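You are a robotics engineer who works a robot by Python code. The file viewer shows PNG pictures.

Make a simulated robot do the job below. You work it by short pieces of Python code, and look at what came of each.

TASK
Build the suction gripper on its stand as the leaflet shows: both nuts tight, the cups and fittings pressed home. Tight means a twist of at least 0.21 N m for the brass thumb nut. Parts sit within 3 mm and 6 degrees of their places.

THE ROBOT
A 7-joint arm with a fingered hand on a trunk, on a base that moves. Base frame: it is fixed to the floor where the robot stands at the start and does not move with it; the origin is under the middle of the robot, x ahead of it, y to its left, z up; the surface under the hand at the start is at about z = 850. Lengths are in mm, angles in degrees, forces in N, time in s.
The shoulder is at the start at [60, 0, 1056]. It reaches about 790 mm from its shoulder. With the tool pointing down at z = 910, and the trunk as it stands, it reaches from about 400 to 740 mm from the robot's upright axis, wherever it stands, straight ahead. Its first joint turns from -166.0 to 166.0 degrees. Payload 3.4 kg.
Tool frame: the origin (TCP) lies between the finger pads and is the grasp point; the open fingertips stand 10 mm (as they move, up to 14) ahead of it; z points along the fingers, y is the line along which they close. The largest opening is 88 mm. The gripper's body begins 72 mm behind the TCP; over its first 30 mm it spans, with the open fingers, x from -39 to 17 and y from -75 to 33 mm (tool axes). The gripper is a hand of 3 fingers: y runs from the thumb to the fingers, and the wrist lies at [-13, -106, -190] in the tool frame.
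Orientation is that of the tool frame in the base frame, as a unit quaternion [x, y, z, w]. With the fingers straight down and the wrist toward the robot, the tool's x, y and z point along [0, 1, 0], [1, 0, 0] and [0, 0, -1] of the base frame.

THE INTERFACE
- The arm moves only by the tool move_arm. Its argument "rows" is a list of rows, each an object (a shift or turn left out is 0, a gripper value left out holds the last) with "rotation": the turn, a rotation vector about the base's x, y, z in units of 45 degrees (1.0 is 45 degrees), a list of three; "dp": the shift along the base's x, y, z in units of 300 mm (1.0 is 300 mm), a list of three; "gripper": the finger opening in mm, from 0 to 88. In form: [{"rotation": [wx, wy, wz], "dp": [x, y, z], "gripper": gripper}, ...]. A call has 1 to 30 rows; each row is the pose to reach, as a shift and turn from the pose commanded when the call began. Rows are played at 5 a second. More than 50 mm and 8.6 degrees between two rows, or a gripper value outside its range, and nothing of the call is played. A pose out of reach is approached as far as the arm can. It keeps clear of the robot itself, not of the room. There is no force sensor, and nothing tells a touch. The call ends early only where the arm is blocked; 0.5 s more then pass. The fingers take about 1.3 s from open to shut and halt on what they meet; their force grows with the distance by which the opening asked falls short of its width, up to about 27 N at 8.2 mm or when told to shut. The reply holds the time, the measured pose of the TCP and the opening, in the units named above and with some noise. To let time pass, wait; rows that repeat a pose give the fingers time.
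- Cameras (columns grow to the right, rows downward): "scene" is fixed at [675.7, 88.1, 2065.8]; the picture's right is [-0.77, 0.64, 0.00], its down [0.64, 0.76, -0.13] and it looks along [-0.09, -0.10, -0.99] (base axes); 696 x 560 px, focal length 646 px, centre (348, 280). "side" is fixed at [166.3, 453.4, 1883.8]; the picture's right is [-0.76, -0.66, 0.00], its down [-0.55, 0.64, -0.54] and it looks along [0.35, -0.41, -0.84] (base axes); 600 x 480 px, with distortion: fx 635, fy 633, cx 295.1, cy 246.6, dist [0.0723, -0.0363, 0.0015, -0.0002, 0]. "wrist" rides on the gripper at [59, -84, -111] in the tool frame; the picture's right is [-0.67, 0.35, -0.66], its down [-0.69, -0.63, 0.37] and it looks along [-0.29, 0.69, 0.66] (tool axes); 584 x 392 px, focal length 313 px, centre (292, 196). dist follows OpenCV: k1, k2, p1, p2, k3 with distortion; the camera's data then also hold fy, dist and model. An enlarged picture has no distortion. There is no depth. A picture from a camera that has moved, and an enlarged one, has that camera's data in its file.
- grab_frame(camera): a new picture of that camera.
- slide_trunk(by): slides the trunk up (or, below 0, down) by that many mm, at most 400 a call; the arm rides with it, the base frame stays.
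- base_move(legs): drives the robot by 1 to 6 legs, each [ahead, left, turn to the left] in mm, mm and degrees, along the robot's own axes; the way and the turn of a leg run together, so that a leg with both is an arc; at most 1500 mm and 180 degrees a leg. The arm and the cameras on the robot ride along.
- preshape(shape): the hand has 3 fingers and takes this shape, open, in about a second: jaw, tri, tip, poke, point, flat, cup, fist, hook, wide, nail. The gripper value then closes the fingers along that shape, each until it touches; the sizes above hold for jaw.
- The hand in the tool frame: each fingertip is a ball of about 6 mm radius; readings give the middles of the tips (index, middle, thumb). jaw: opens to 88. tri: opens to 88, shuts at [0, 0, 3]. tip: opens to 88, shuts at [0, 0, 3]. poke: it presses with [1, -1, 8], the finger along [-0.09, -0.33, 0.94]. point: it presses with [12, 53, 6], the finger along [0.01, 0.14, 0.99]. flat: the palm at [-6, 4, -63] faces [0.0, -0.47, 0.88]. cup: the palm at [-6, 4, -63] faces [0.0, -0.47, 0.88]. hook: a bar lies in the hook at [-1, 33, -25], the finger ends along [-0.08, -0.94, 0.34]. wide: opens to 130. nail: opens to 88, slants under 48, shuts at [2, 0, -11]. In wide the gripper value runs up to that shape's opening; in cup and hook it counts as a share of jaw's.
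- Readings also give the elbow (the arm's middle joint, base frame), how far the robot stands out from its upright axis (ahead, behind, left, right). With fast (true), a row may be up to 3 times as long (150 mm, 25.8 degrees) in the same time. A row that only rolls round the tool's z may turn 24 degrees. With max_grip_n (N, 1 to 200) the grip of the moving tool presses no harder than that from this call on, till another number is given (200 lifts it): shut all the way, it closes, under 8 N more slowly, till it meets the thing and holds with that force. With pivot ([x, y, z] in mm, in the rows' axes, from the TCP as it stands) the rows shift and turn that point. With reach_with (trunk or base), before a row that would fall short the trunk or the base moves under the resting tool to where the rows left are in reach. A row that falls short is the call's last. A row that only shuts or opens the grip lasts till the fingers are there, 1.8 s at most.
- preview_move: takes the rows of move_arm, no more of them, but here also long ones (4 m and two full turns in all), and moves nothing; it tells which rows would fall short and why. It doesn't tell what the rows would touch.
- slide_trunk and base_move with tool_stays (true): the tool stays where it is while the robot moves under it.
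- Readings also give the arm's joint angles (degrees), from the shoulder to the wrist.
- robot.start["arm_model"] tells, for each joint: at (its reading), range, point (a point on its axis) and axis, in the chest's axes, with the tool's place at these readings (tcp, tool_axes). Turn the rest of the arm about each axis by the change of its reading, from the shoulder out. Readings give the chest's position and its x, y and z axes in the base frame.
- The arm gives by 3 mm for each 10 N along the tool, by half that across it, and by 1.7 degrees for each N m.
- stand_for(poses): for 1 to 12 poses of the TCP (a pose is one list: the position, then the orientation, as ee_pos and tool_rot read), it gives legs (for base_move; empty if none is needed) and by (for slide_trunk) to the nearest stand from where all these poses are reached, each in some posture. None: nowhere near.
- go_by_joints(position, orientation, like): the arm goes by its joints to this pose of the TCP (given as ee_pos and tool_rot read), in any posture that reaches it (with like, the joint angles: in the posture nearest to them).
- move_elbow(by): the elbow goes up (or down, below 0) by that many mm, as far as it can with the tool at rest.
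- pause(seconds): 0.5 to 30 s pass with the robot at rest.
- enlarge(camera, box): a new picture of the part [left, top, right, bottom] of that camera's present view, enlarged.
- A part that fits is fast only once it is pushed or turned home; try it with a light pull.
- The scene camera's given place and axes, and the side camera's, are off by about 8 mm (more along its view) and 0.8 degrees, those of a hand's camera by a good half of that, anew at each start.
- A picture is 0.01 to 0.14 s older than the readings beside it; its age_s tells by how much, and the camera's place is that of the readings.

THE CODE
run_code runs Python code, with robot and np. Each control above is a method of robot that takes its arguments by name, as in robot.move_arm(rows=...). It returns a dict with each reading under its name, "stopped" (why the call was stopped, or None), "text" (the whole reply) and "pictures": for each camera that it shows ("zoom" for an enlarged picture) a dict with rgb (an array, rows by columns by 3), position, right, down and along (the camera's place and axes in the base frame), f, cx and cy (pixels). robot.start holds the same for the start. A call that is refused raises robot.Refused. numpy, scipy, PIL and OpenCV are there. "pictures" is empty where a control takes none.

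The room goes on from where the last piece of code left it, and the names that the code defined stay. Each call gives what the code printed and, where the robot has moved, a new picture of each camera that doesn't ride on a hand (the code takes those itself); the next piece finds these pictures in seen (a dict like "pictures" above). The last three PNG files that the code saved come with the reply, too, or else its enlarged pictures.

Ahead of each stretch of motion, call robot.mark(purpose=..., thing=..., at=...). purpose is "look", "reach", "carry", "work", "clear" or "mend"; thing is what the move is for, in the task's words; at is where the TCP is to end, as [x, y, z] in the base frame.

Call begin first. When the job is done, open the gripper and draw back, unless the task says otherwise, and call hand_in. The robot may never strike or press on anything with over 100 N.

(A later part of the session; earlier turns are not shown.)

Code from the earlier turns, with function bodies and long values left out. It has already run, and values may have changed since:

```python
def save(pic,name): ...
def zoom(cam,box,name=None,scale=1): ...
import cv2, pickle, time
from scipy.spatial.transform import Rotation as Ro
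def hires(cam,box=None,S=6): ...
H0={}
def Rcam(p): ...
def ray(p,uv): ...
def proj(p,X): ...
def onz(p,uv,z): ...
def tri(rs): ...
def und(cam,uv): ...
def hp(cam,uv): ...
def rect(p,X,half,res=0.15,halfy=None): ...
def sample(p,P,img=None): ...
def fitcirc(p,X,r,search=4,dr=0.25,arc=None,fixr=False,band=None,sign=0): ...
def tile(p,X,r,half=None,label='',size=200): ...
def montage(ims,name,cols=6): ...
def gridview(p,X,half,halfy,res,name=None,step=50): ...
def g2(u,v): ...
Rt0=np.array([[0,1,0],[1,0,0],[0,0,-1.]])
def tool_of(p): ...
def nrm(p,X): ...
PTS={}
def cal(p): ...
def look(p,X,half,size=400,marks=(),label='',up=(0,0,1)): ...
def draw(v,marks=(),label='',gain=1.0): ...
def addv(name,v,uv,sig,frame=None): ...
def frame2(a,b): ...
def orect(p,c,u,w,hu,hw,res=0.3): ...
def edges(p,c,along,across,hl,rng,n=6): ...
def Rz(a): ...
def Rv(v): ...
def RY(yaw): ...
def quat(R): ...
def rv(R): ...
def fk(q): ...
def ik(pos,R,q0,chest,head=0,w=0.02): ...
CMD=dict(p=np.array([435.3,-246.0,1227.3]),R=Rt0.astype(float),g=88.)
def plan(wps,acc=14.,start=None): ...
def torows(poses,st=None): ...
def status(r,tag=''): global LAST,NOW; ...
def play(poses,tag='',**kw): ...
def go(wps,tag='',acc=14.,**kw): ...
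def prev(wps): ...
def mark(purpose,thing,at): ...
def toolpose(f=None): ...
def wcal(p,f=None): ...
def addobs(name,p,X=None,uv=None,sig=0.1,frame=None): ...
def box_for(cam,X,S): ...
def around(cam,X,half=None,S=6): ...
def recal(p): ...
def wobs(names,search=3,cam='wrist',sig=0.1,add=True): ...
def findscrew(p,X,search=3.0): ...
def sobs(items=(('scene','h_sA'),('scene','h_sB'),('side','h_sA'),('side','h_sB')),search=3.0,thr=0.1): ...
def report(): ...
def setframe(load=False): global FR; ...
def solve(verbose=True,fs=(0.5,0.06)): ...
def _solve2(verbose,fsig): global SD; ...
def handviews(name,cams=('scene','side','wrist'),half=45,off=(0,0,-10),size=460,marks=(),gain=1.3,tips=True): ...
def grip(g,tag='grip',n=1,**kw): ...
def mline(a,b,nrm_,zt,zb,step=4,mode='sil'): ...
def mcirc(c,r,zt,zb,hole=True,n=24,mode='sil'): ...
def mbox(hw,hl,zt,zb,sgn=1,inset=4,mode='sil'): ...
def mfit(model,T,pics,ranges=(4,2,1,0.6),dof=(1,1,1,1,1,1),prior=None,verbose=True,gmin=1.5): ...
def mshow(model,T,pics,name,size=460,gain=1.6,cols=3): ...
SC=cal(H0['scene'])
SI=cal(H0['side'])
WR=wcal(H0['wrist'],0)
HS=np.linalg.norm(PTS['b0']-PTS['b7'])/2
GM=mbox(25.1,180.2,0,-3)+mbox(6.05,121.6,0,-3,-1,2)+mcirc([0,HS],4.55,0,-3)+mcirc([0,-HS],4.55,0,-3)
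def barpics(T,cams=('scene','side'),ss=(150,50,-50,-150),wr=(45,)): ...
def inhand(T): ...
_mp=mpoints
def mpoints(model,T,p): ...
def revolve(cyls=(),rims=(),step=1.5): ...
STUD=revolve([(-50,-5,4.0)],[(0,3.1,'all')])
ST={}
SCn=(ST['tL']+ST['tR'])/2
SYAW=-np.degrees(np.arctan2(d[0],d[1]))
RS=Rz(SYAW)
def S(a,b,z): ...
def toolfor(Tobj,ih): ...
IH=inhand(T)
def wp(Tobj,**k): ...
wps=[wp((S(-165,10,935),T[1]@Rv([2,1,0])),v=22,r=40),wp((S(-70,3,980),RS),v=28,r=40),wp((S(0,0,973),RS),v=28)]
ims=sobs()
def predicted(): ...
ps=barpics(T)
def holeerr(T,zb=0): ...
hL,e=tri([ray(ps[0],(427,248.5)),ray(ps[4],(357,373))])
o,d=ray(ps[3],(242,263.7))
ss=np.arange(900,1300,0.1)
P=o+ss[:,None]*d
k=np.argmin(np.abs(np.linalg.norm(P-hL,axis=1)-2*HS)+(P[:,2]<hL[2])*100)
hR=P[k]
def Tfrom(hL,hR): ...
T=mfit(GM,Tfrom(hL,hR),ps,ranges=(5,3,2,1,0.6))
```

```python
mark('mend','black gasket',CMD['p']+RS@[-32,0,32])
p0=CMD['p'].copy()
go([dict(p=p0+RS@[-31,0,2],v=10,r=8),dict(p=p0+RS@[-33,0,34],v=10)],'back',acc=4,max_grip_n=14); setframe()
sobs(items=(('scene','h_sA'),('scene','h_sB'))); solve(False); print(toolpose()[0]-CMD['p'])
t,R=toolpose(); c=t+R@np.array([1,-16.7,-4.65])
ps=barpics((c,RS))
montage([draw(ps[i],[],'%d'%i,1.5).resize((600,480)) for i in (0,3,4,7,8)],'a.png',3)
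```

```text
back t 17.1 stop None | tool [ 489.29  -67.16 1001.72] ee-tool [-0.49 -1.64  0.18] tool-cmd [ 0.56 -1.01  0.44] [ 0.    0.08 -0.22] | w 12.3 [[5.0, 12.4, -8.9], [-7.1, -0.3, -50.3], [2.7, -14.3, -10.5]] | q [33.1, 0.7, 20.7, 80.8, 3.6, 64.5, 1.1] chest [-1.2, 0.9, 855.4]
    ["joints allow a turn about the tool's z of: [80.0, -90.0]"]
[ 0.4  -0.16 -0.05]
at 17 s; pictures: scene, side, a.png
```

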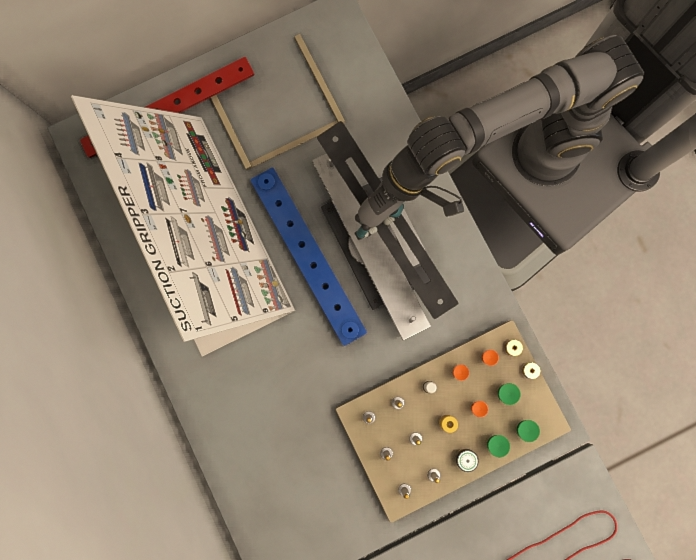

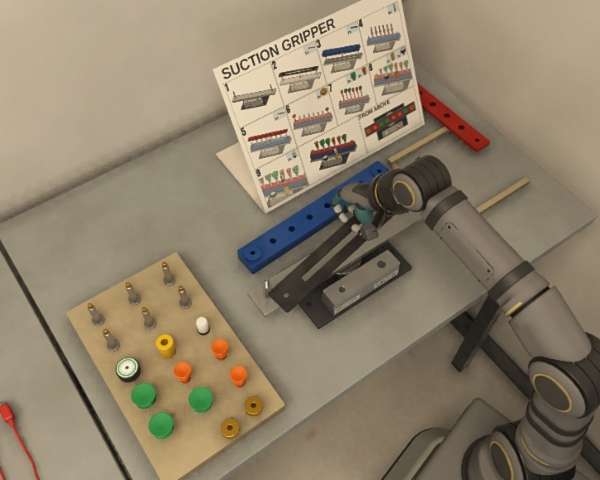

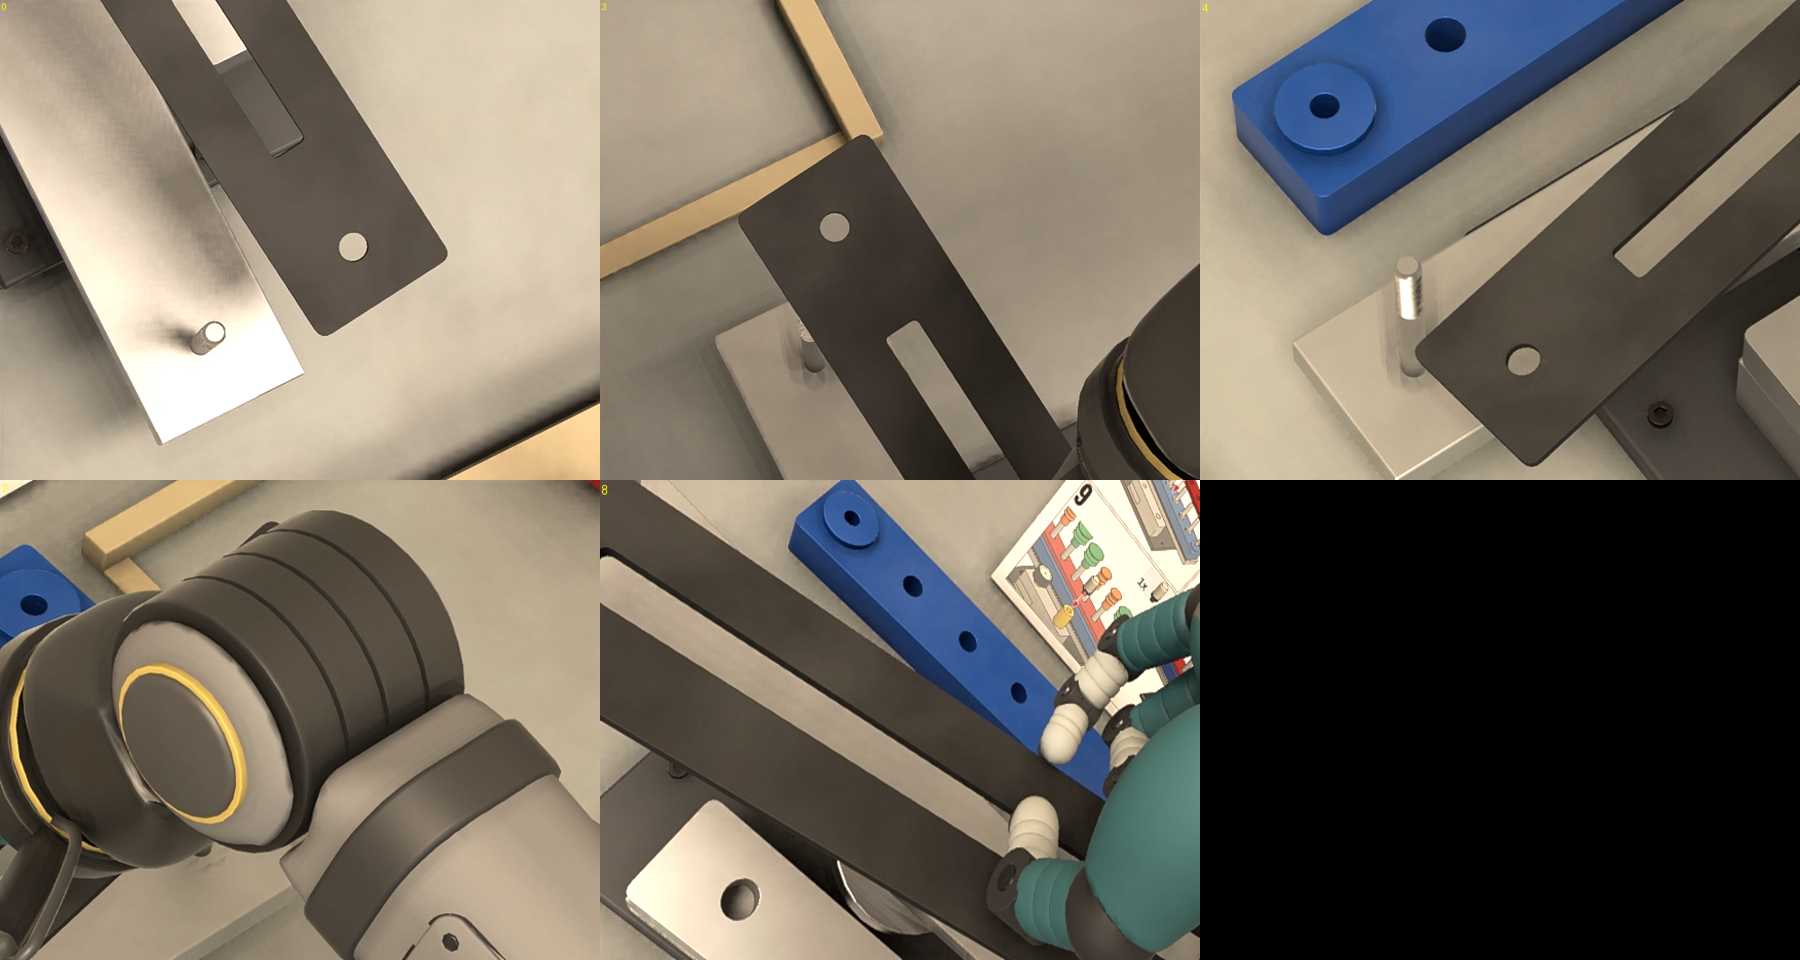

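```python
def fromclicks(ps,a,b,c_):
    k=696/600; hL,e=tri([ray(ps[0],(a[0]*k,a[1]*560/480)),ray(ps[4],b)])
    o,d=ray(ps[3],(c_[0]*k,c_[1]*560/480)); t,R=toolpose(); cz=(t+R@np.array([1,-16.7,-4.65]))[2]
    return Tfrom(hL,o+d*(2*cz-hL[2]-o[2])/d[2])
T=mfit(GM,fromclicks(ps,(353,246),(323,360),(235,227)),ps,ranges=(5,3,2,1,0.6)); mshow(GM,T,[ps[i] for i in (0,3,4,5,8)],'a.png')
holeerr(T,-3); print(inhand(T)[0], rv(inhand(T)[1]@Rt0), Ro.from_matrix(toolpose()[1]@Rt0).as_euler('ZXY',degrees=True))
```

```text
fit [('scene', 128, 120), ('scene', 136, 124), ('scene', 132, 117), ('scene', 131, 116), ('side', 134, 123), ('side', 145, 135), ('side', 91, 77), ('side', 51, 32), ('wrist', 120, 60)] t [ 474.62  -61.49 1007.1 ] yaw,rx,ry [ -6.48 -10.33   5.77] sd [0.01 0.02 0.02 0.01 0.06 0.  ]
tL hole-stud (across, along, z) [-51.34  -5.03  14.91]
tR hole-stud (across, along, z) [-11.92   2.87  71.98]
[  1.92 -15.52  -4.91] [  2.3  -15.28  -5.24] [-12.88   4.51   3.13]
at 17 s; pictures: a.png
```

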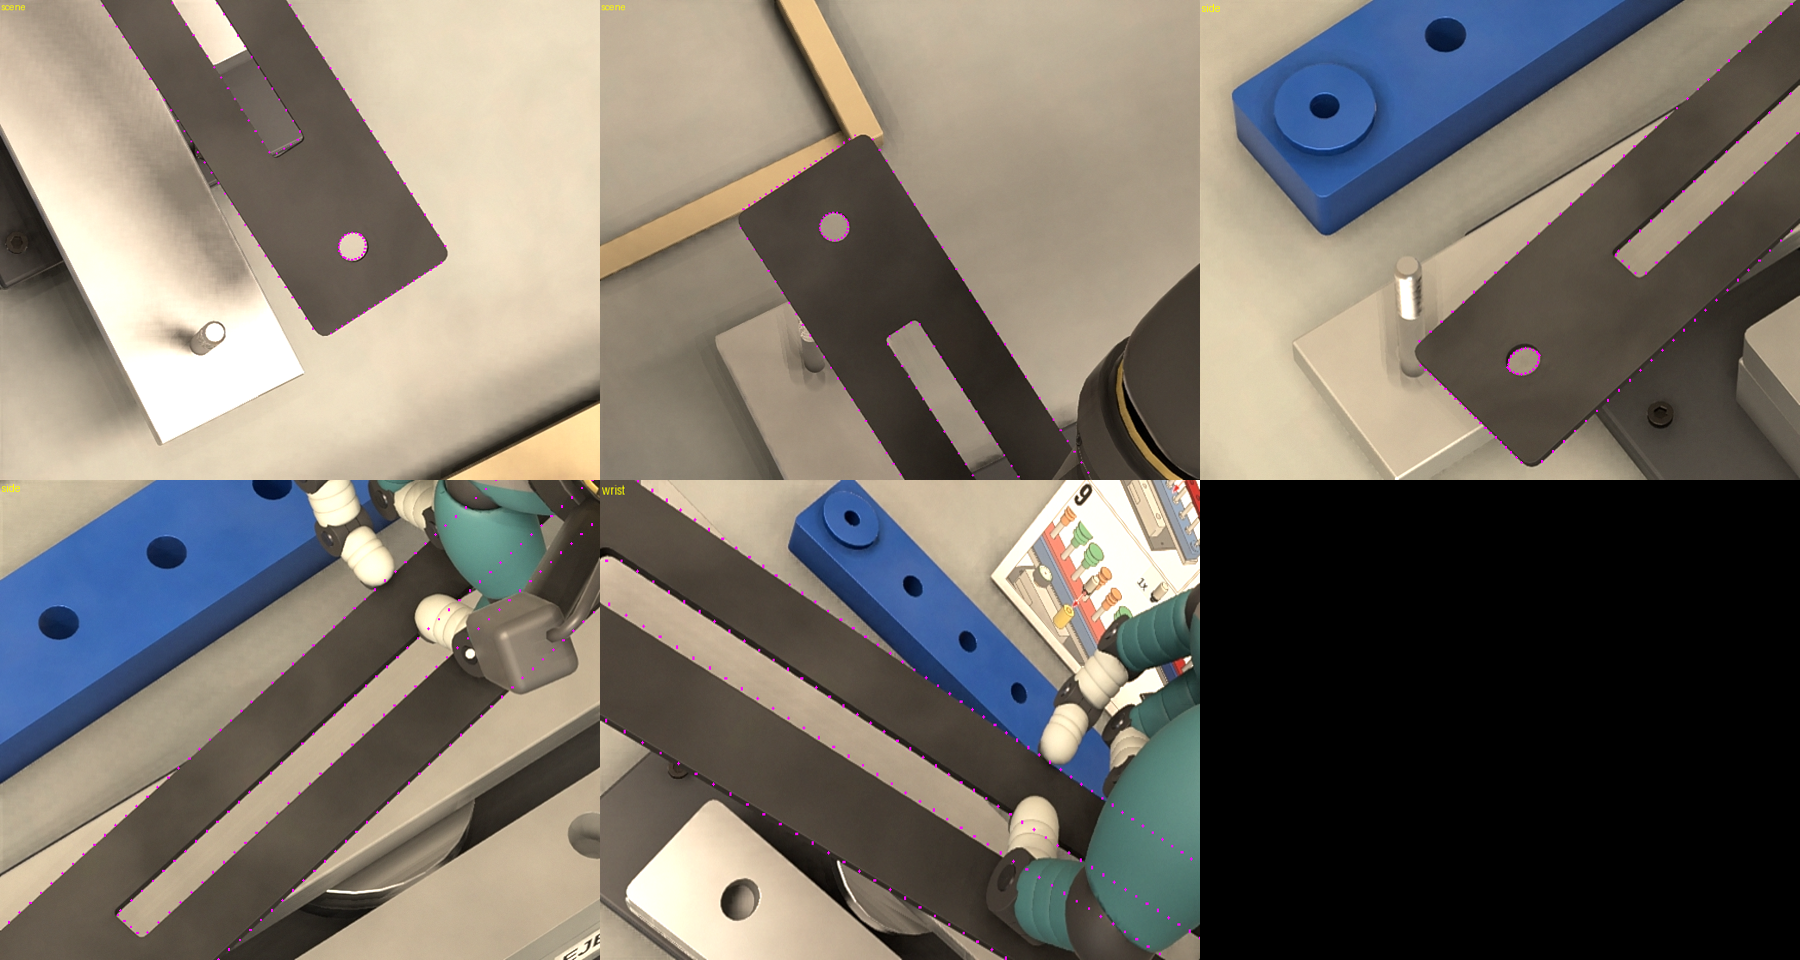

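```python
IH=inhand(T)
mark('carry','black gasket',toolfor((S(0,0,904.5),RS),IH)[0])
wps=[wp((S(0,0,992),RS),v=12)]
prev(wps); go(wps,'level',acc=3); setframe()
sobs(items=(('scene','h_sA'),('scene','h_sB'))); solve(False); print(toolpose()[0]-CMD['p'])
T=predicted(); ps=barpics(T)
T=mfit(GM,T,ps,ranges=(7,5,3,2,1,0.6)); mshow(GM,T,[ps[i] for i in (0,3,4,7,8)],'a.png')
holeerr(T,-3); print(inhand(T)[0], rv(inhand(T)[1]@Rt0))
```

```text
8 rows; every row is in reach
level t 19.5 stop None | tool [519.55 -75.76 988.17] ee-tool [-0.45 -0.94  0.33] tool-cmd [-0.3  -1.69  0.98] [-0.1  -0.07  0.13] | w 12.2 [[4.7, 11.7, -9.6], [-7.1, -0.3, -50.3], [2.7, -14.3, -10.5]] | q [34.8, 1.6, 18.7, 85.8, 12.4, 53.3, 3.9] chest [-1.2, 0.8, 855.4]
    ["joints allow a turn about the tool's z of: [80.0, -100.0]"]
[-0.21 -0.41  0.11]
  fit [('scene', 134, 126), ('scene', 143, 131), ('scene', 129, 108), ('scene', 132, 121), ('side', 142, 133), ('side', 153, 144), ('side', 100, 87), ('side', 37, 23), ('wrist', 124, 65)] t [504.56 -68.72 991.67] yaw,rx,ry [-13.23  -2.65  -1.41] sd [0.01 0.02 0.02 0.01 0.06 0.  ]
tL hole-stud (across, along, z) [-1.74 -0.89 20.74]
tR hole-stud (across, along, z) [ 0.71 -0.31 35.15]
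[  1.79 -16.    -4.53] [  0.91 -17.78  -5.82]
at 20 s; pictures: scene, side, a.png
```

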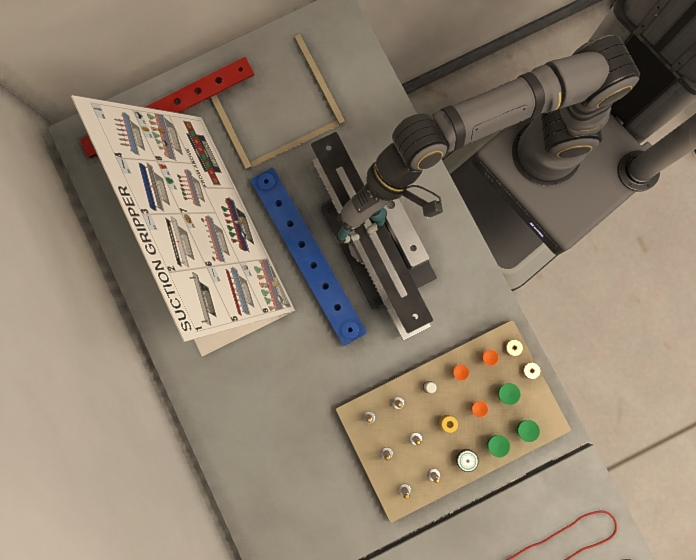

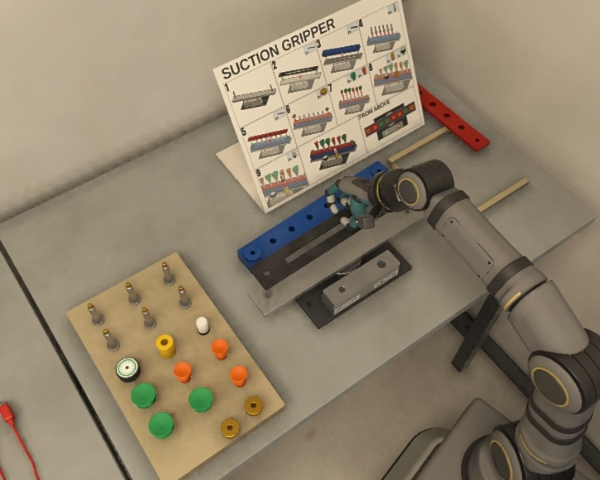

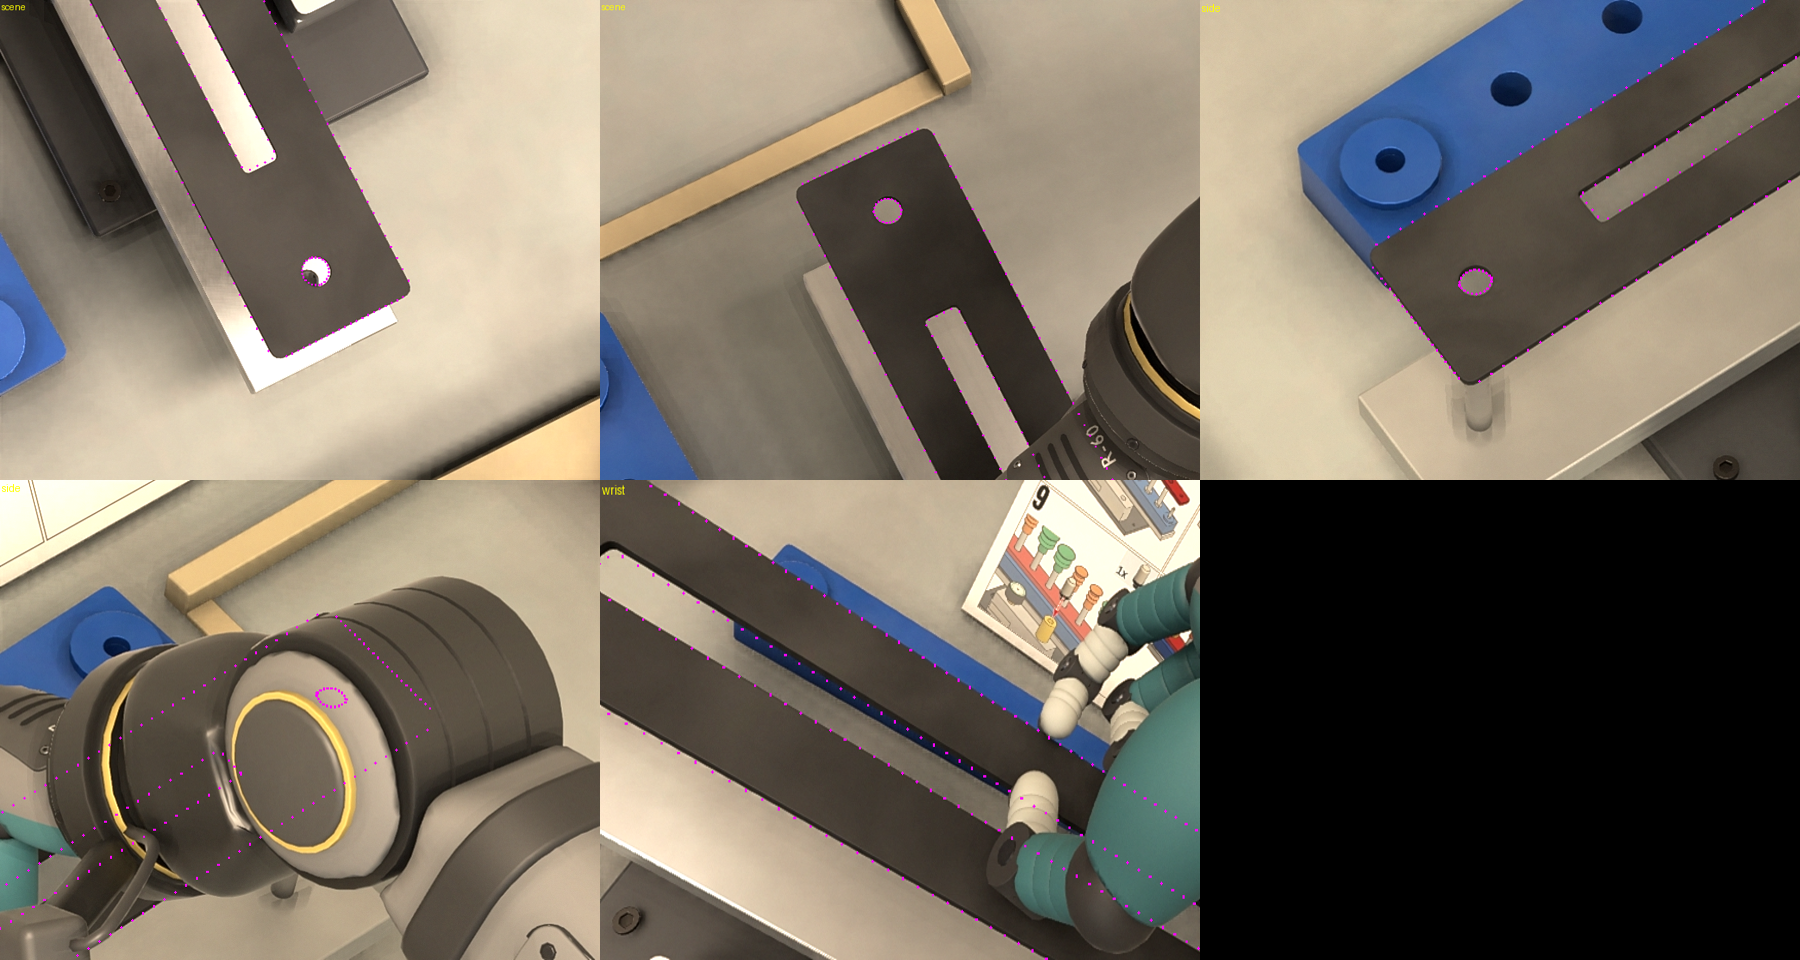

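```python
def corr(Tmeas,Tgoal,**k):
    D=Tgoal[1]@Tmeas[1].T
    return dict(p=Tgoal[0]+D@(CMD['p']-Tmeas[0]),R=D@CMD['R'],**k)
IH=inhand(T)
go([corr(T,(S(0,0,969),RS@Rv([1.2,0,0])),v=8)],'align',acc=4); setframe()
sobs(items=(('scene','h_sA'),('scene','h_sB'))); solve(False); print(toolpose()[0]-CMD['p'])
T=predicted(); ps=barpics(T)
T=mfit(GM,T,ps,ranges=(4,3,2,1,0.6)); mshow(GM,T,[ps[i] for i in (0,3,4)],'a.png')
holeerr(T,-3); print(inhand(T)[0], rv(inhand(T)[1]@Rt0))
```

```text
align t 21.1 stop None | tool [521.31 -74.73 965.06] ee-tool [ 1.19 -0.97  1.54] tool-cmd [ 0.85 -1.18  1.04] [-0.19 -0.    0.16] | w 12.3 [[5.2, 12.2, -10.0], [-7.1, -0.3, -50.3], [3.8, -14.1, -10.5]] | q [35.5, 2.2, 18.0, 89.3, 17.0, 51.1, 2.0] chest [-1.2, 0.8, 855.4]
    ["joints allow a turn about the tool's z of: [90.0, -110.0]"]
[ 0.14 -0.08 -0.01]
  fit [('scene', 138, 126), ('scene', 141, 125), ('scene', 109, 96), ('scene', 121, 104), ('side', 148, 143), ('side', 162, 153), ('side', 118, 101), ('side', 56, 29), ('wrist', 106, 10)] t [506.54 -65.82 970.51] yaw,rx,ry [-18.49   0.96   1.54] sd [0.01 0.02 0.02 0.01 0.05 0.  ]
tL hole-stud (across, along, z) [14.02  2.18  9.66]
tR hole-stud (across, along, z) [-12.89   3.59   3.92]
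[  4.62 -15.87  -5.24] [  1.55 -17.92  -0.78]
at 21 s; pictures: scene, side, a.png
```

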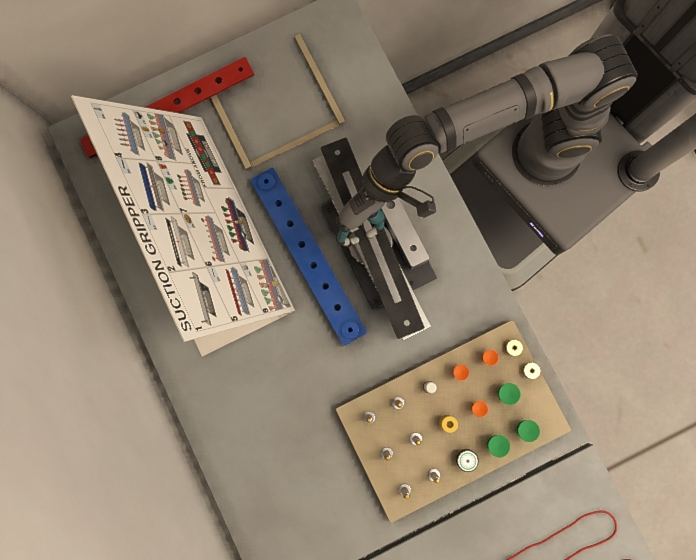

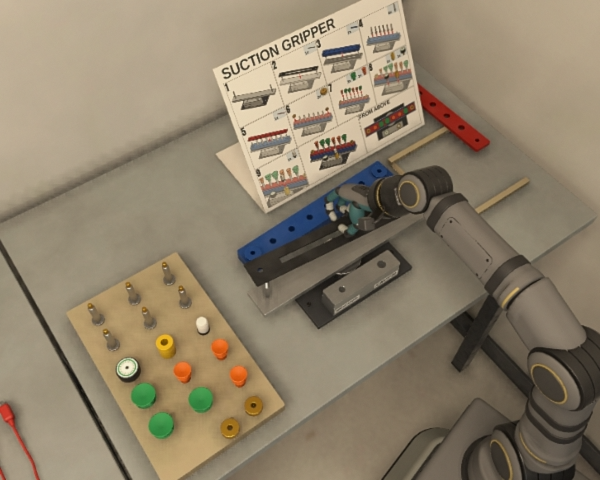

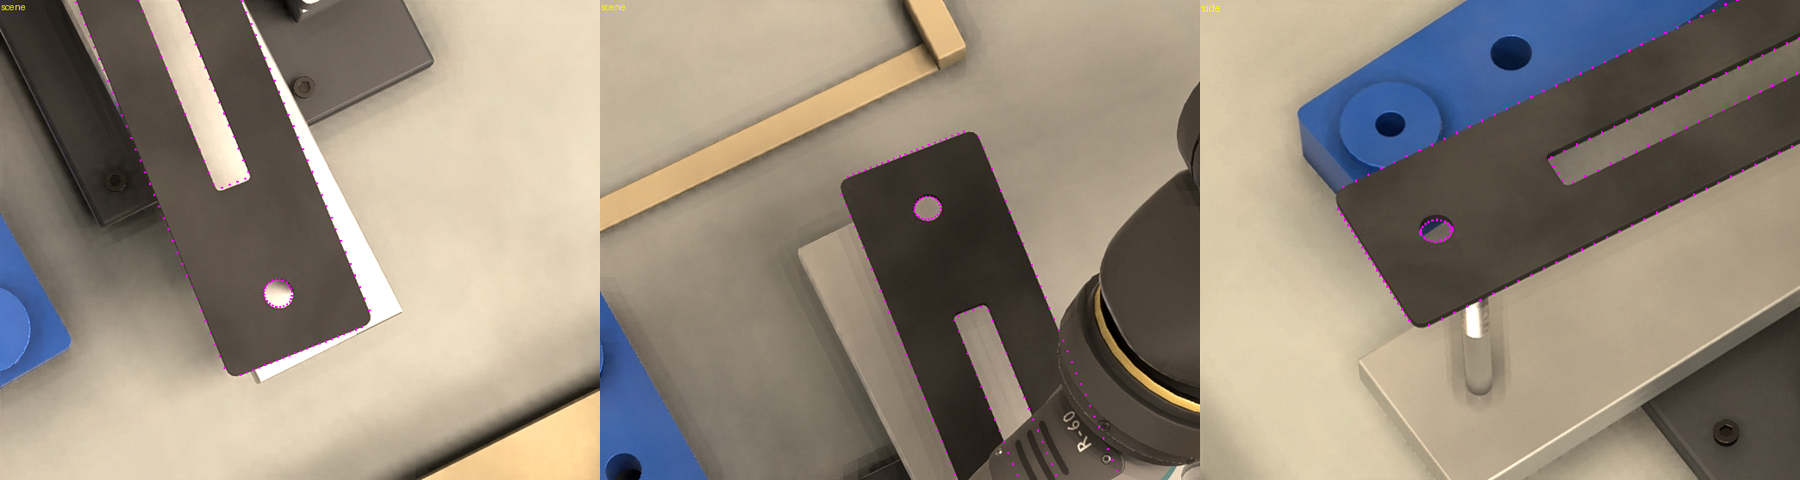

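```python
IH=inhand(T)
go([corr(T,(S(0,0,967.5),RS@Rv([0.3,0,0])),v=6)],'align',acc=3); setframe()
sobs(items=(('scene','h_sA'),('scene','h_sB'))); solve(False); print(toolpose()[0]-CMD['p'])
T=predicted(); ps=barpics(T,wr=())
T=mfit(GM,T,ps,ranges=(4,3,2,1,0.6)); mshow(GM,T,[ps[i] for i in (0,3,4)],'a.png')
holeerr(T,-3); print(inhand(T)[0], rv(inhand(T)[1]@Rt0))
```

```text
align t 22.7 stop None | tool [521.35 -75.73 962.17] ee-tool [-0.25 -0.77  1.53] tool-cmd [ 1.44 -0.67  0.7 ] [-0.02  0.28 -0.09] | w 12.3 [[5.2, 12.2, -10.0], [-7.1, -0.3, -50.3], [4.9, -14.2, -10.5]] | q [36.3, 2.7, 17.6, 89.6, 21.1, 51.2, -5.9] chest [-1.2, 0.8, 855.4]
    ["joints allow a turn about the tool's z of: [90.0, -100.0]"]
[ 0.03  0.13 -0.03]
  fit [('scene', 133, 124), ('scene', 143, 137), ('scene', 128, 114), ('scene', 131, 103), ('side', 145, 131), ('side', 158, 141), ('side', 101, 93), ('side', 40, 29)] t [505.22 -68.31 967.59] yaw,rx,ry [-14.01   0.13   0.29] sd [0.01 0.02 0.02 0.01 0.05 0.  ]
tL hole-stud (across, along, z) [ 0.88 -0.02  4.42]
tR hole-stud (across, along, z) [-1.02  0.22  3.3 ]
[  4.5  -15.81  -5.3 ] [  1.49 -18.18  -0.7 ]
at 23 s; pictures: scene, side, a.png
```

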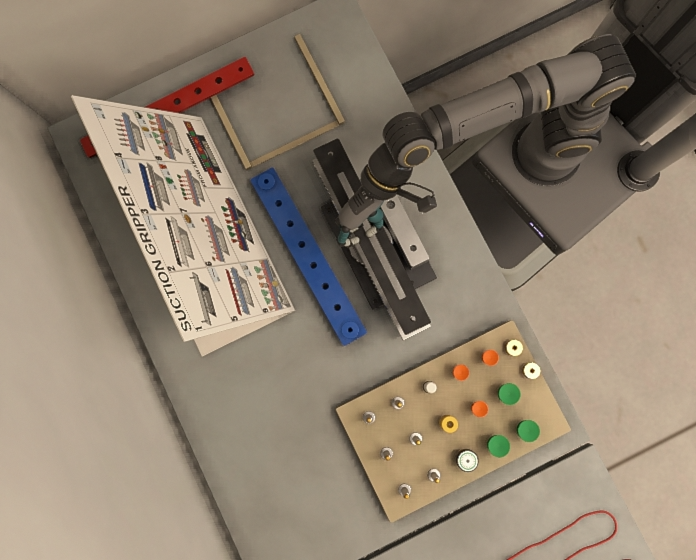

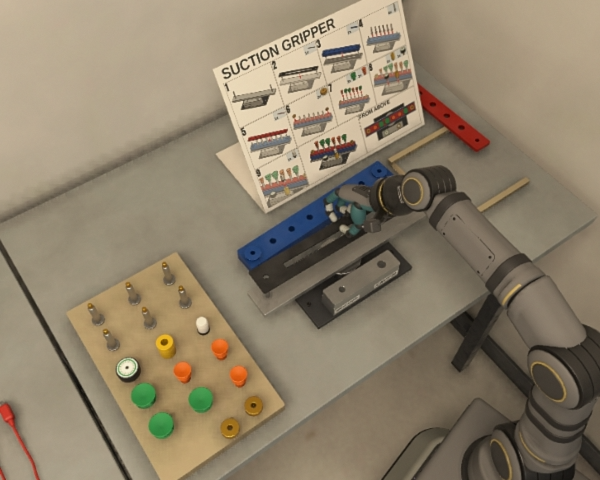

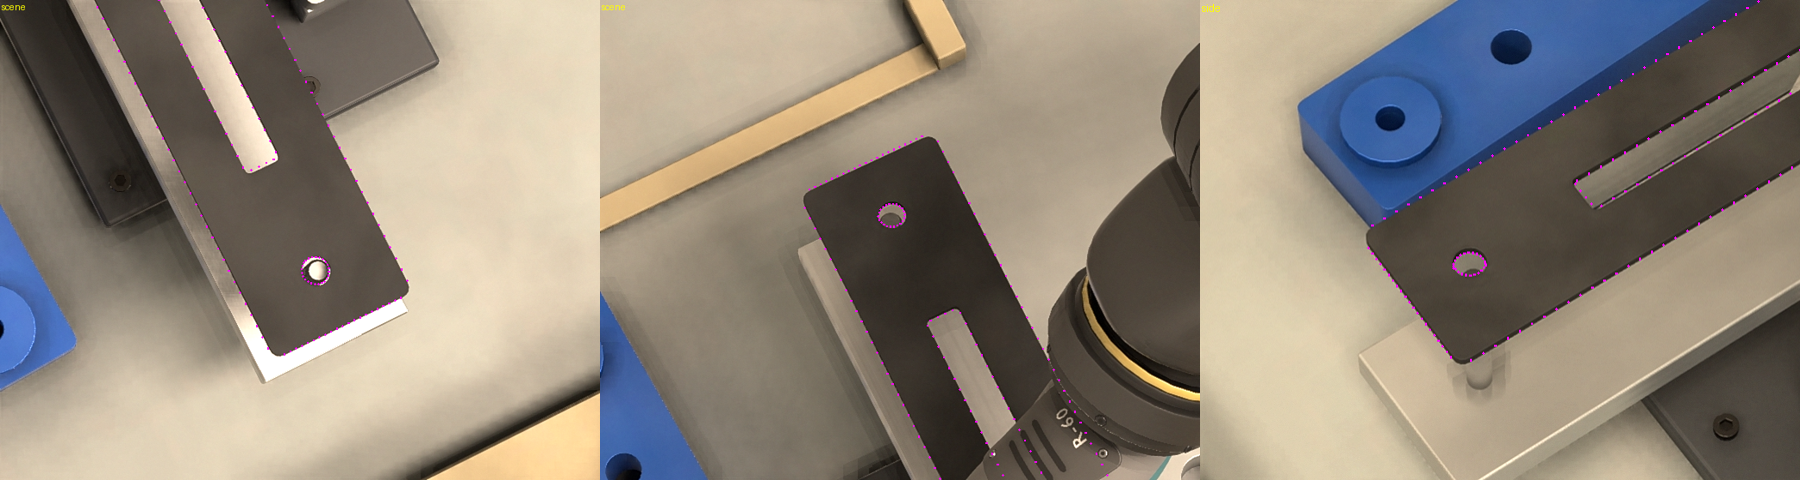

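```python
IH=inhand(T)
go([corr(T,(S(0,0,965.5),RS),v=2,r=0.5),corr(T,(S(0,0,954),RS),v=3)],'enter',acc=3); setframe()
sobs(items=(('scene','h_sA'),('scene','h_sB'))); solve(False); print(toolpose()[0]-CMD['p'])
T=predicted(); ps=barpics(T,wr=())
T=mfit(GM,T,ps,ranges=(4,3,2,1,0.6)); mshow(GM,T,[ps[i] for i in (0,3,4)],'a.png')
holeerr(T,-3); print(inhand(T)[0], rv(inhand(T)[1]@Rt0))
```

```text
enter t 24.3 stop None | tool [520.6  -75.81 947.07] ee-tool [ 0.4  -0.99  0.43] tool-cmd [ 0.6  -0.71 -0.9 ] [-0.31  0.13  0.25] | w 12.7 [[2.8, 12.1, -10.1], [-7.1, -0.3, -50.3], [3.0, -15.4, -10.5]] | q [36.4, 2.4, 17.5, 92.7, 22.7, 48.4, -8.5] chest [-1.1, 0.8, 855.4]
    ["joints allow a turn about the tool's z of: [100.0, -100.0]"]
[ 0.43  0.29 -0.12]
  fit [('scene', 134, 104), ('scene', 143, 119), ('scene', 130, 102), ('scene', 127, 78), ('side', 139, 129), ('side', 159, 148), ('side', 107, 89), ('side', 45, 27)] t [504.58 -69.2  951.53] yaw,rx,ry [-13.87   0.2   -4.55] sd [0.01 0.02 0.02 0.01 0.07 0.  ]
tL hole-stud (across, along, z) [  0.33  -1.03 -11.43]
tR hole-stud (across, along, z) [ -0.76  -0.79 -12.94]
[  2.74 -16.63  -3.47] [ -2.91 -17.73  -0.82]
at 24 s; pictures: scene, side, a.png
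```

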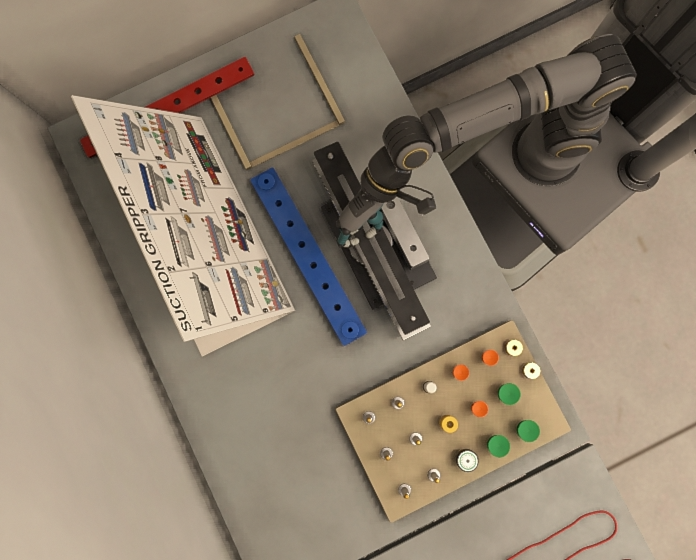

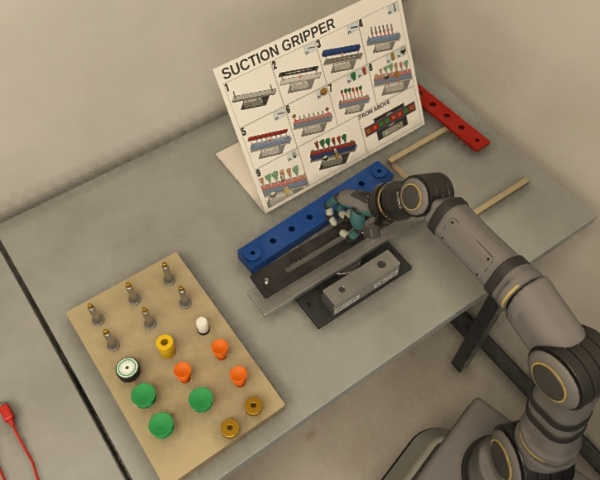

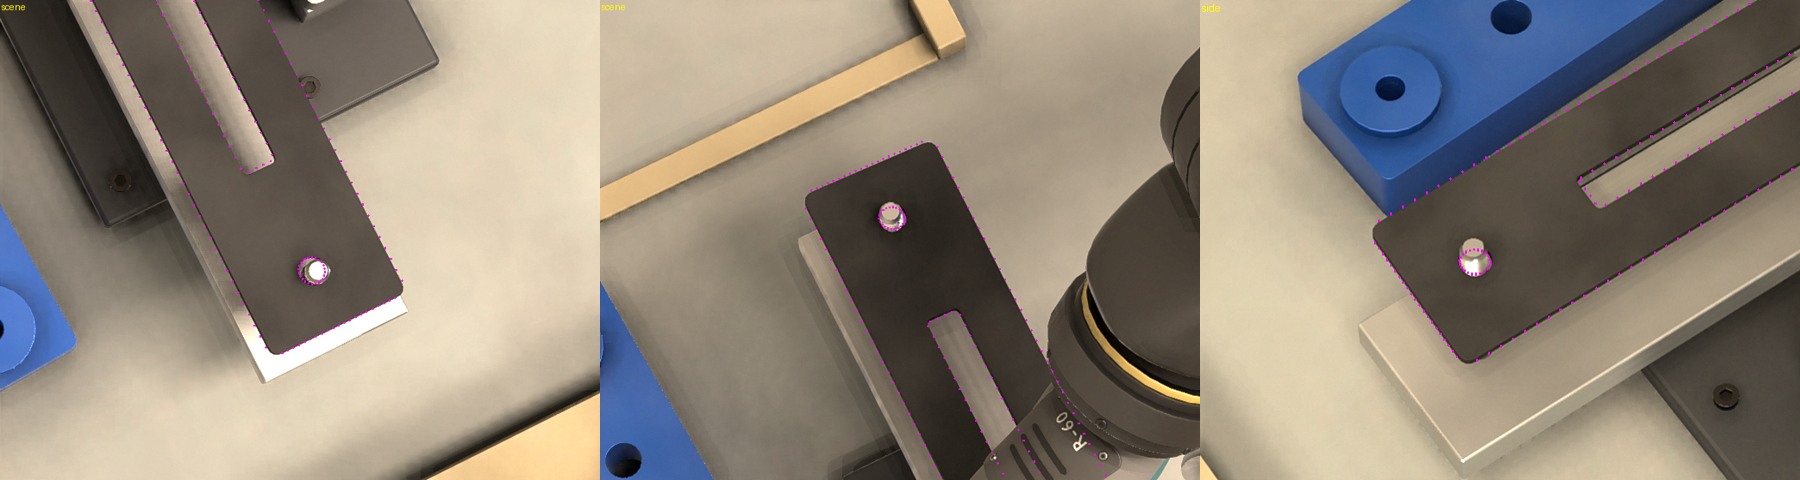

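```python
go([dict(p=CMD['p']+RS@[0,0.4,-40],v=10,r=2),dict(p=CMD['p']+RS@[0,0.4,-47],v=4)],'seat',acc=4); setframe(True)
sobs(items=(('scene','h_sA'),('scene','h_sB'))); solve(False); print(toolpose()[0]-CMD['p'])
T=(S(0,0,904.6),RS); ps=barpics(T,wr=())
T=mfit(GM,T,ps,ranges=(3,2,1,0.6)); mshow(GM,T,[ps[i] for i in (0,3,4)],'a.png')
holeerr(T,-3)
```

```text
seat t 26.5 stop None | tool [520.23 -75.63 901.23] ee-tool [ 1.37 -2.67  0.57] tool-cmd [ 0.14 -0.92  0.27] [-0.1   0.19  0.07] | w 12.2 [[2.8, 12.1, -10.1], [-7.1, -0.3, -50.3], [4.4, -13.9, -11.7]] | q [36.2, 3.1, 17.3, 100.5, 25.8, 40.8, -13.2] chest [-1.2, 0.7, 855.2]
    ["joints allow a turn about the tool's z of: [110.0, -120.0]"]
[ 0.53 -0.56 -0.13]
  fit [('scene', 135, 125), ('scene', 149, 142), ('scene', 133, 123), ('scene', 124, 116), ('side', 142, 109), ('side', 172, 133), ('side', 108, 84), ('side', 35, 26)] t [505.06 -69.16 905.3 ] yaw,rx,ry [-13.48   0.18  -2.14] sd [0.01 0.02 0.03 0.01 0.08 0.  ]
tL hole-stud (across, along, z) [ -0.44  -0.88 -57.72]
tR hole-stud (across, along, z) [  0.65  -0.64 -59.13]
at 27 s; pictures: scene, side, a.png
```

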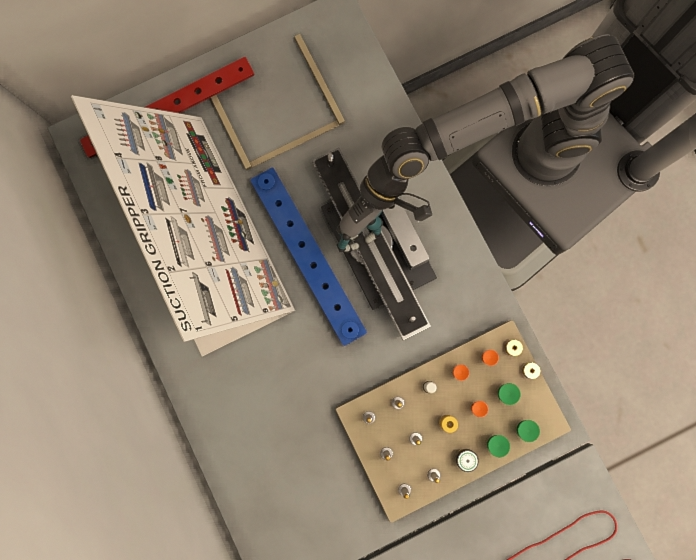

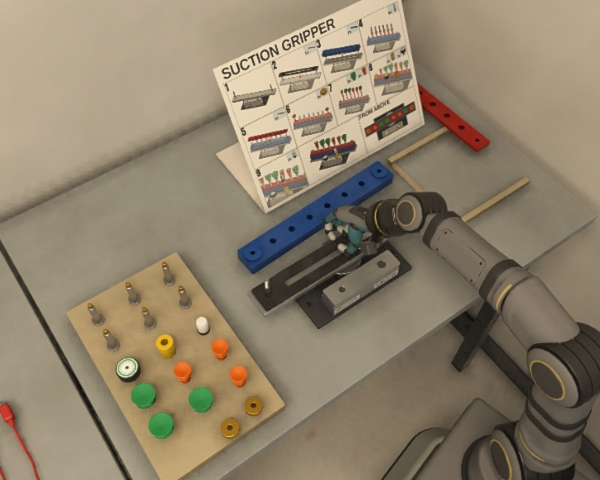

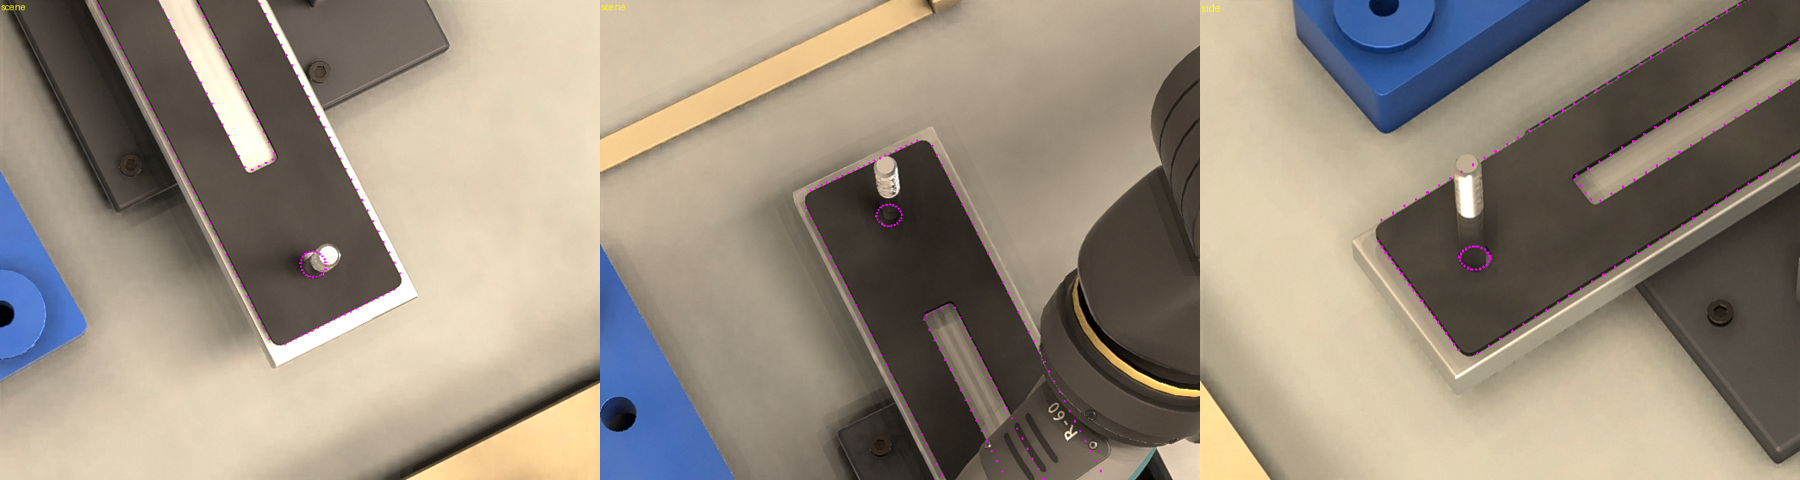

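```python
bc,bu,bw=frame2(PTS['b1'],PTS['b6']); BY=np.degrees(np.arctan2(bw[1],bw[0]))
mark('clear','black gasket',[560,-100,965])
grip(24,'open')
p0=CMD['p'].copy()
go([dict(p=p0+[0,0,14],v=8,r=8),dict(p=[535,-85,955],v=30,r=25,R=RY(-12)@Rv([0,-5,0]),g=40),dict(p=[562,-105,962],R=RY(BY),g=60)],'rise',max_grip_n=200); setframe()
ims=sobs()+wobs(['b0','b1','b2','b3','b4']); montage(ims,'b.png',9); solve()
SC=cal(H0['scene']);SI=cal(H0['side']);WR=wcal(H0['wrist'],0)
cs={'BL':((294,310),(268,212)),'TL':((183,340),(214,69)),'BR':((202,117),(423,123))}
ims=[]
for k,(a,b) in cs.items():
    X,e=tri([ray(SC,hp('scene',a)),ray(SI,hp('side',b))]); print(k,X,e)
T=(S(0,0,904.6),RS); ps=barpics(T,wr=())
T=mfit(GM,T,ps,ranges=(3,2,1,0.6)); holeerr(T,-3)
```

```text
open t 27.8 stop None | tool [520.31 -75.32 901.55] ee-tool [ 1.49 -2.58  0.65] tool-cmd [ 0.22 -0.61  0.58] [-0.12  0.12  0.11] | w 23.6 [[1.2, 18.1, -10.0], [-7.1, -3.2, -40.6], [2.1, -19.0, -11.4]] | q [36.2, 3.0, 17.3, 100.5, 25.9, 40.7, -13.2] chest [-1.2, 0.8, 855.4]
    ["joints allow a turn about the tool's z of: [110.0, -120.0]"]
rise t 30.3 stop None | tool [ 562.4  -106.21  963.34] ee-tool [-0.7  -0.89 -1.34] tool-cmd [ 0.4  -1.21  1.34] [-0.05  0.18  0.11] | w 59.4 [[0.0, 36.3, -2.1], [-6.8, -3.3, -39.6], [-0.7, -37.1, -5.8]] | q [28.8, 16.0, 19.1, 70.8, -4.9, 57.2, -0.6] chest [-1.1, 0.8, 855.4]
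    ["joints allow a turn about the tool's z of: [80.0, -60.0]"]
cost 17.1 N 139 median err 0.033
scene [ 8.21 -5.57 12.01 -0.19 -0.92  0.08] [1.6  1.14 1.4  0.06 0.07 0.1 ]
side [-1.46  0.92 -4.51  0.06  0.22 -0.39] [1.73 1.45 1.46 0.07 0.08 0.08]
wrist [ 1.47 -2.11 -2.3  -0.02 -0.32 -0.34] [0.54 0.61 0.72 0.12 0.09 0.08]
BL [689.65 -69.28 855.01] [2.026224927535252, 2.0262249275351287]
TL [ 837.27 -104.89 1112.02] [0.09754958599627196, 0.09754958599601053]
BR [ 591.2  -468.27  863.62] [1.9019182848373946, 1.901918284837555]
  fit [('scene', 134, 130), ('scene', 166, 162), ('scene', 126, 110), ('scene', 97, 64), ('side', 143, 133), ('side', 201, 196), ('side', 197, 190), ('side', 108, 102)] t [505.21 -68.76 904.37] yaw,rx,ry [-13.6    0.01   1.06] sd [0.01 0.02 0.02 0.01 0.04 0.  ]
tL hole-stud (across, along, z) [ -0.2   -0.46 -59.14]
tR hole-stud (across, along, z) [  0.18  -0.23 -59.58]
at 30 s; pictures: scene, side, b.png
```

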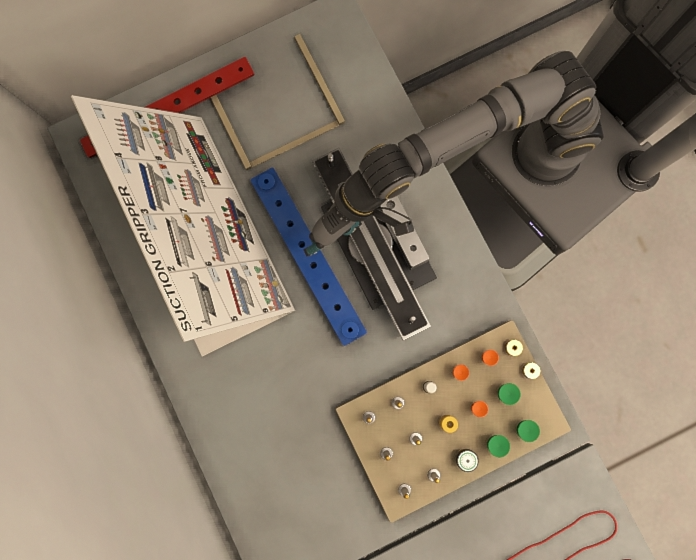

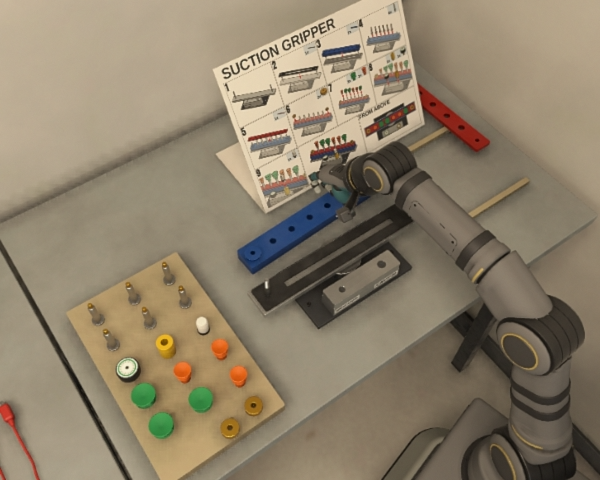

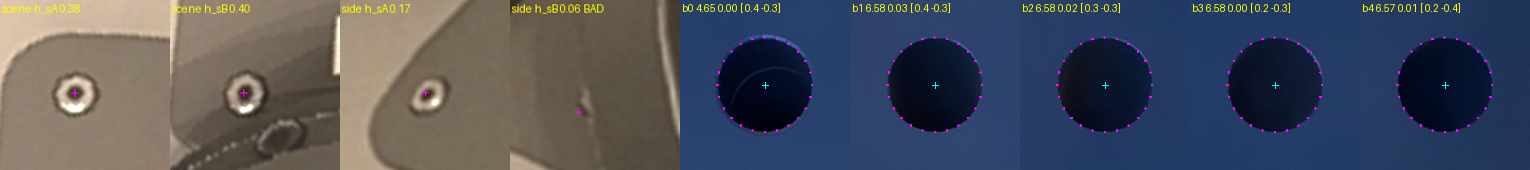

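```python
def restand():
    global SC,SI,WR,SCn,SYAW,RS,HS
    SC=cal(H0['scene']);SI=cal(H0['side']);WR=wcal(H0['wrist'],0)
    for n,pp in (('tL',[SC,SI]),('tR',[SC,SI,WR])):
        ST[n]=mfit(STUD,(ST[n],np.eye(3)),pp,ranges=(0.8,0.6,0.5),dof=(1,1,1,0,0,0),gmin=0.6,verbose=False)[0]
    SCn=(ST['tL']+ST['tR'])/2; SCn[2]=0; d=ST['tL']-ST['tR']; SYAW=-np.degrees(np.arctan2(d[0],d[1])); RS=Rz(SYAW); HS=np.linalg.norm(PTS['b0']-PTS['b7'])/2
    print('studs',ST,SYAW,np.linalg.norm(d)/2,HS)
for h in H0.values(): h['sq']=cv2.GaussianBlur(np.sqrt(h['rgb'].astype(np.float32)+6)*16,(0,0),0.8)
restand()
bc,bu,bw=frame2(PTS['b1'],PTS['b6']); BY=np.degrees(np.arctan2(bw[1],bw[0]))
HB=[(PTS['b%d'%i]-bc)@bu for i in range(1,7)]; print(bc,BY,HB,PTS['b0'][2]-bc[2])
print(fitcirc(SC,PTS['b0'],16,search=0),fitcirc(SC,PTS['b7'],16,search=0))
for z in (0,-22,-24,-26): print(z,[edges(p,bc+[0,0,z],bu,bw,10,(-45,35),3) for p in (SI,WR)])
BM=mbox(25.05,180.1,0,-24,inset=5)
for y in HB: BM+=mcirc([0,y],6.55,0,0,mode='top')
for s in (1,-1): BM+=mcirc([0,s*HS],4.65,4.2,4.2,mode='top')
Tb0=mfit(BM,(bc,Rz(BY)),[SC,SI,WR],ranges=(1,0.6,0.5))
```

```text
studs {'tL': array([542.88,  87.49, 961.08]), 'tR': array([ 467.29, -223.94,  961.1 ])} -13.643289701279583 160.23814508295266 160.08802286103077
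[ 605.91 -128.42  873.24] -10.476815589898155 [np.float64(112.56776938250695), np.float64(67.54572972699961), np.float64(22.508061239287375), np.float64(-22.514639197210286), np.float64(-67.52668693549215), np.float64(-112.56776938250695)] 4.230462637830101
(array([635.05,  29.14, 877.47]), np.float64(15.746525259714318), 0.05395724669871793) (array([ 576.83, -285.73,  877.48]), np.float64(15.867064553767747), 0.0472354797358894)
0 [[(-36.75, 152), (-24.95, 51), (24.9, 74)], [(-35.3, 139), (-25.05, 107), (24.95, 77)]]
-22 [[(-25.8, 152), (-25.1, 22), (-13.8, 52)], [(-25.7, 135), (-15.0, 108), (-14.4, 43)]]
-24 [[(-24.8, 151), (-24.1, 22), (-12.8, 53)], [(-24.85, 134), (-14.05, 108), (-13.5, 44)]]
-26 [[(-23.8, 149), (-23.1, 22), (-11.8, 53)], [(-23.95, 134), (-13.15, 108), (-12.6, 43)]]
  fit [('scene', 406, 389), ('side', 406, 406), ('wrist', 406, 406)] t [ 605.96 -128.46  873.15] yaw,rx,ry [-10.47   0.02   0.19] sd [0.01 0.01 0.02 0.01 0.05 0.  ]
at 30 s; pictures: none, as the robot has not moved
```

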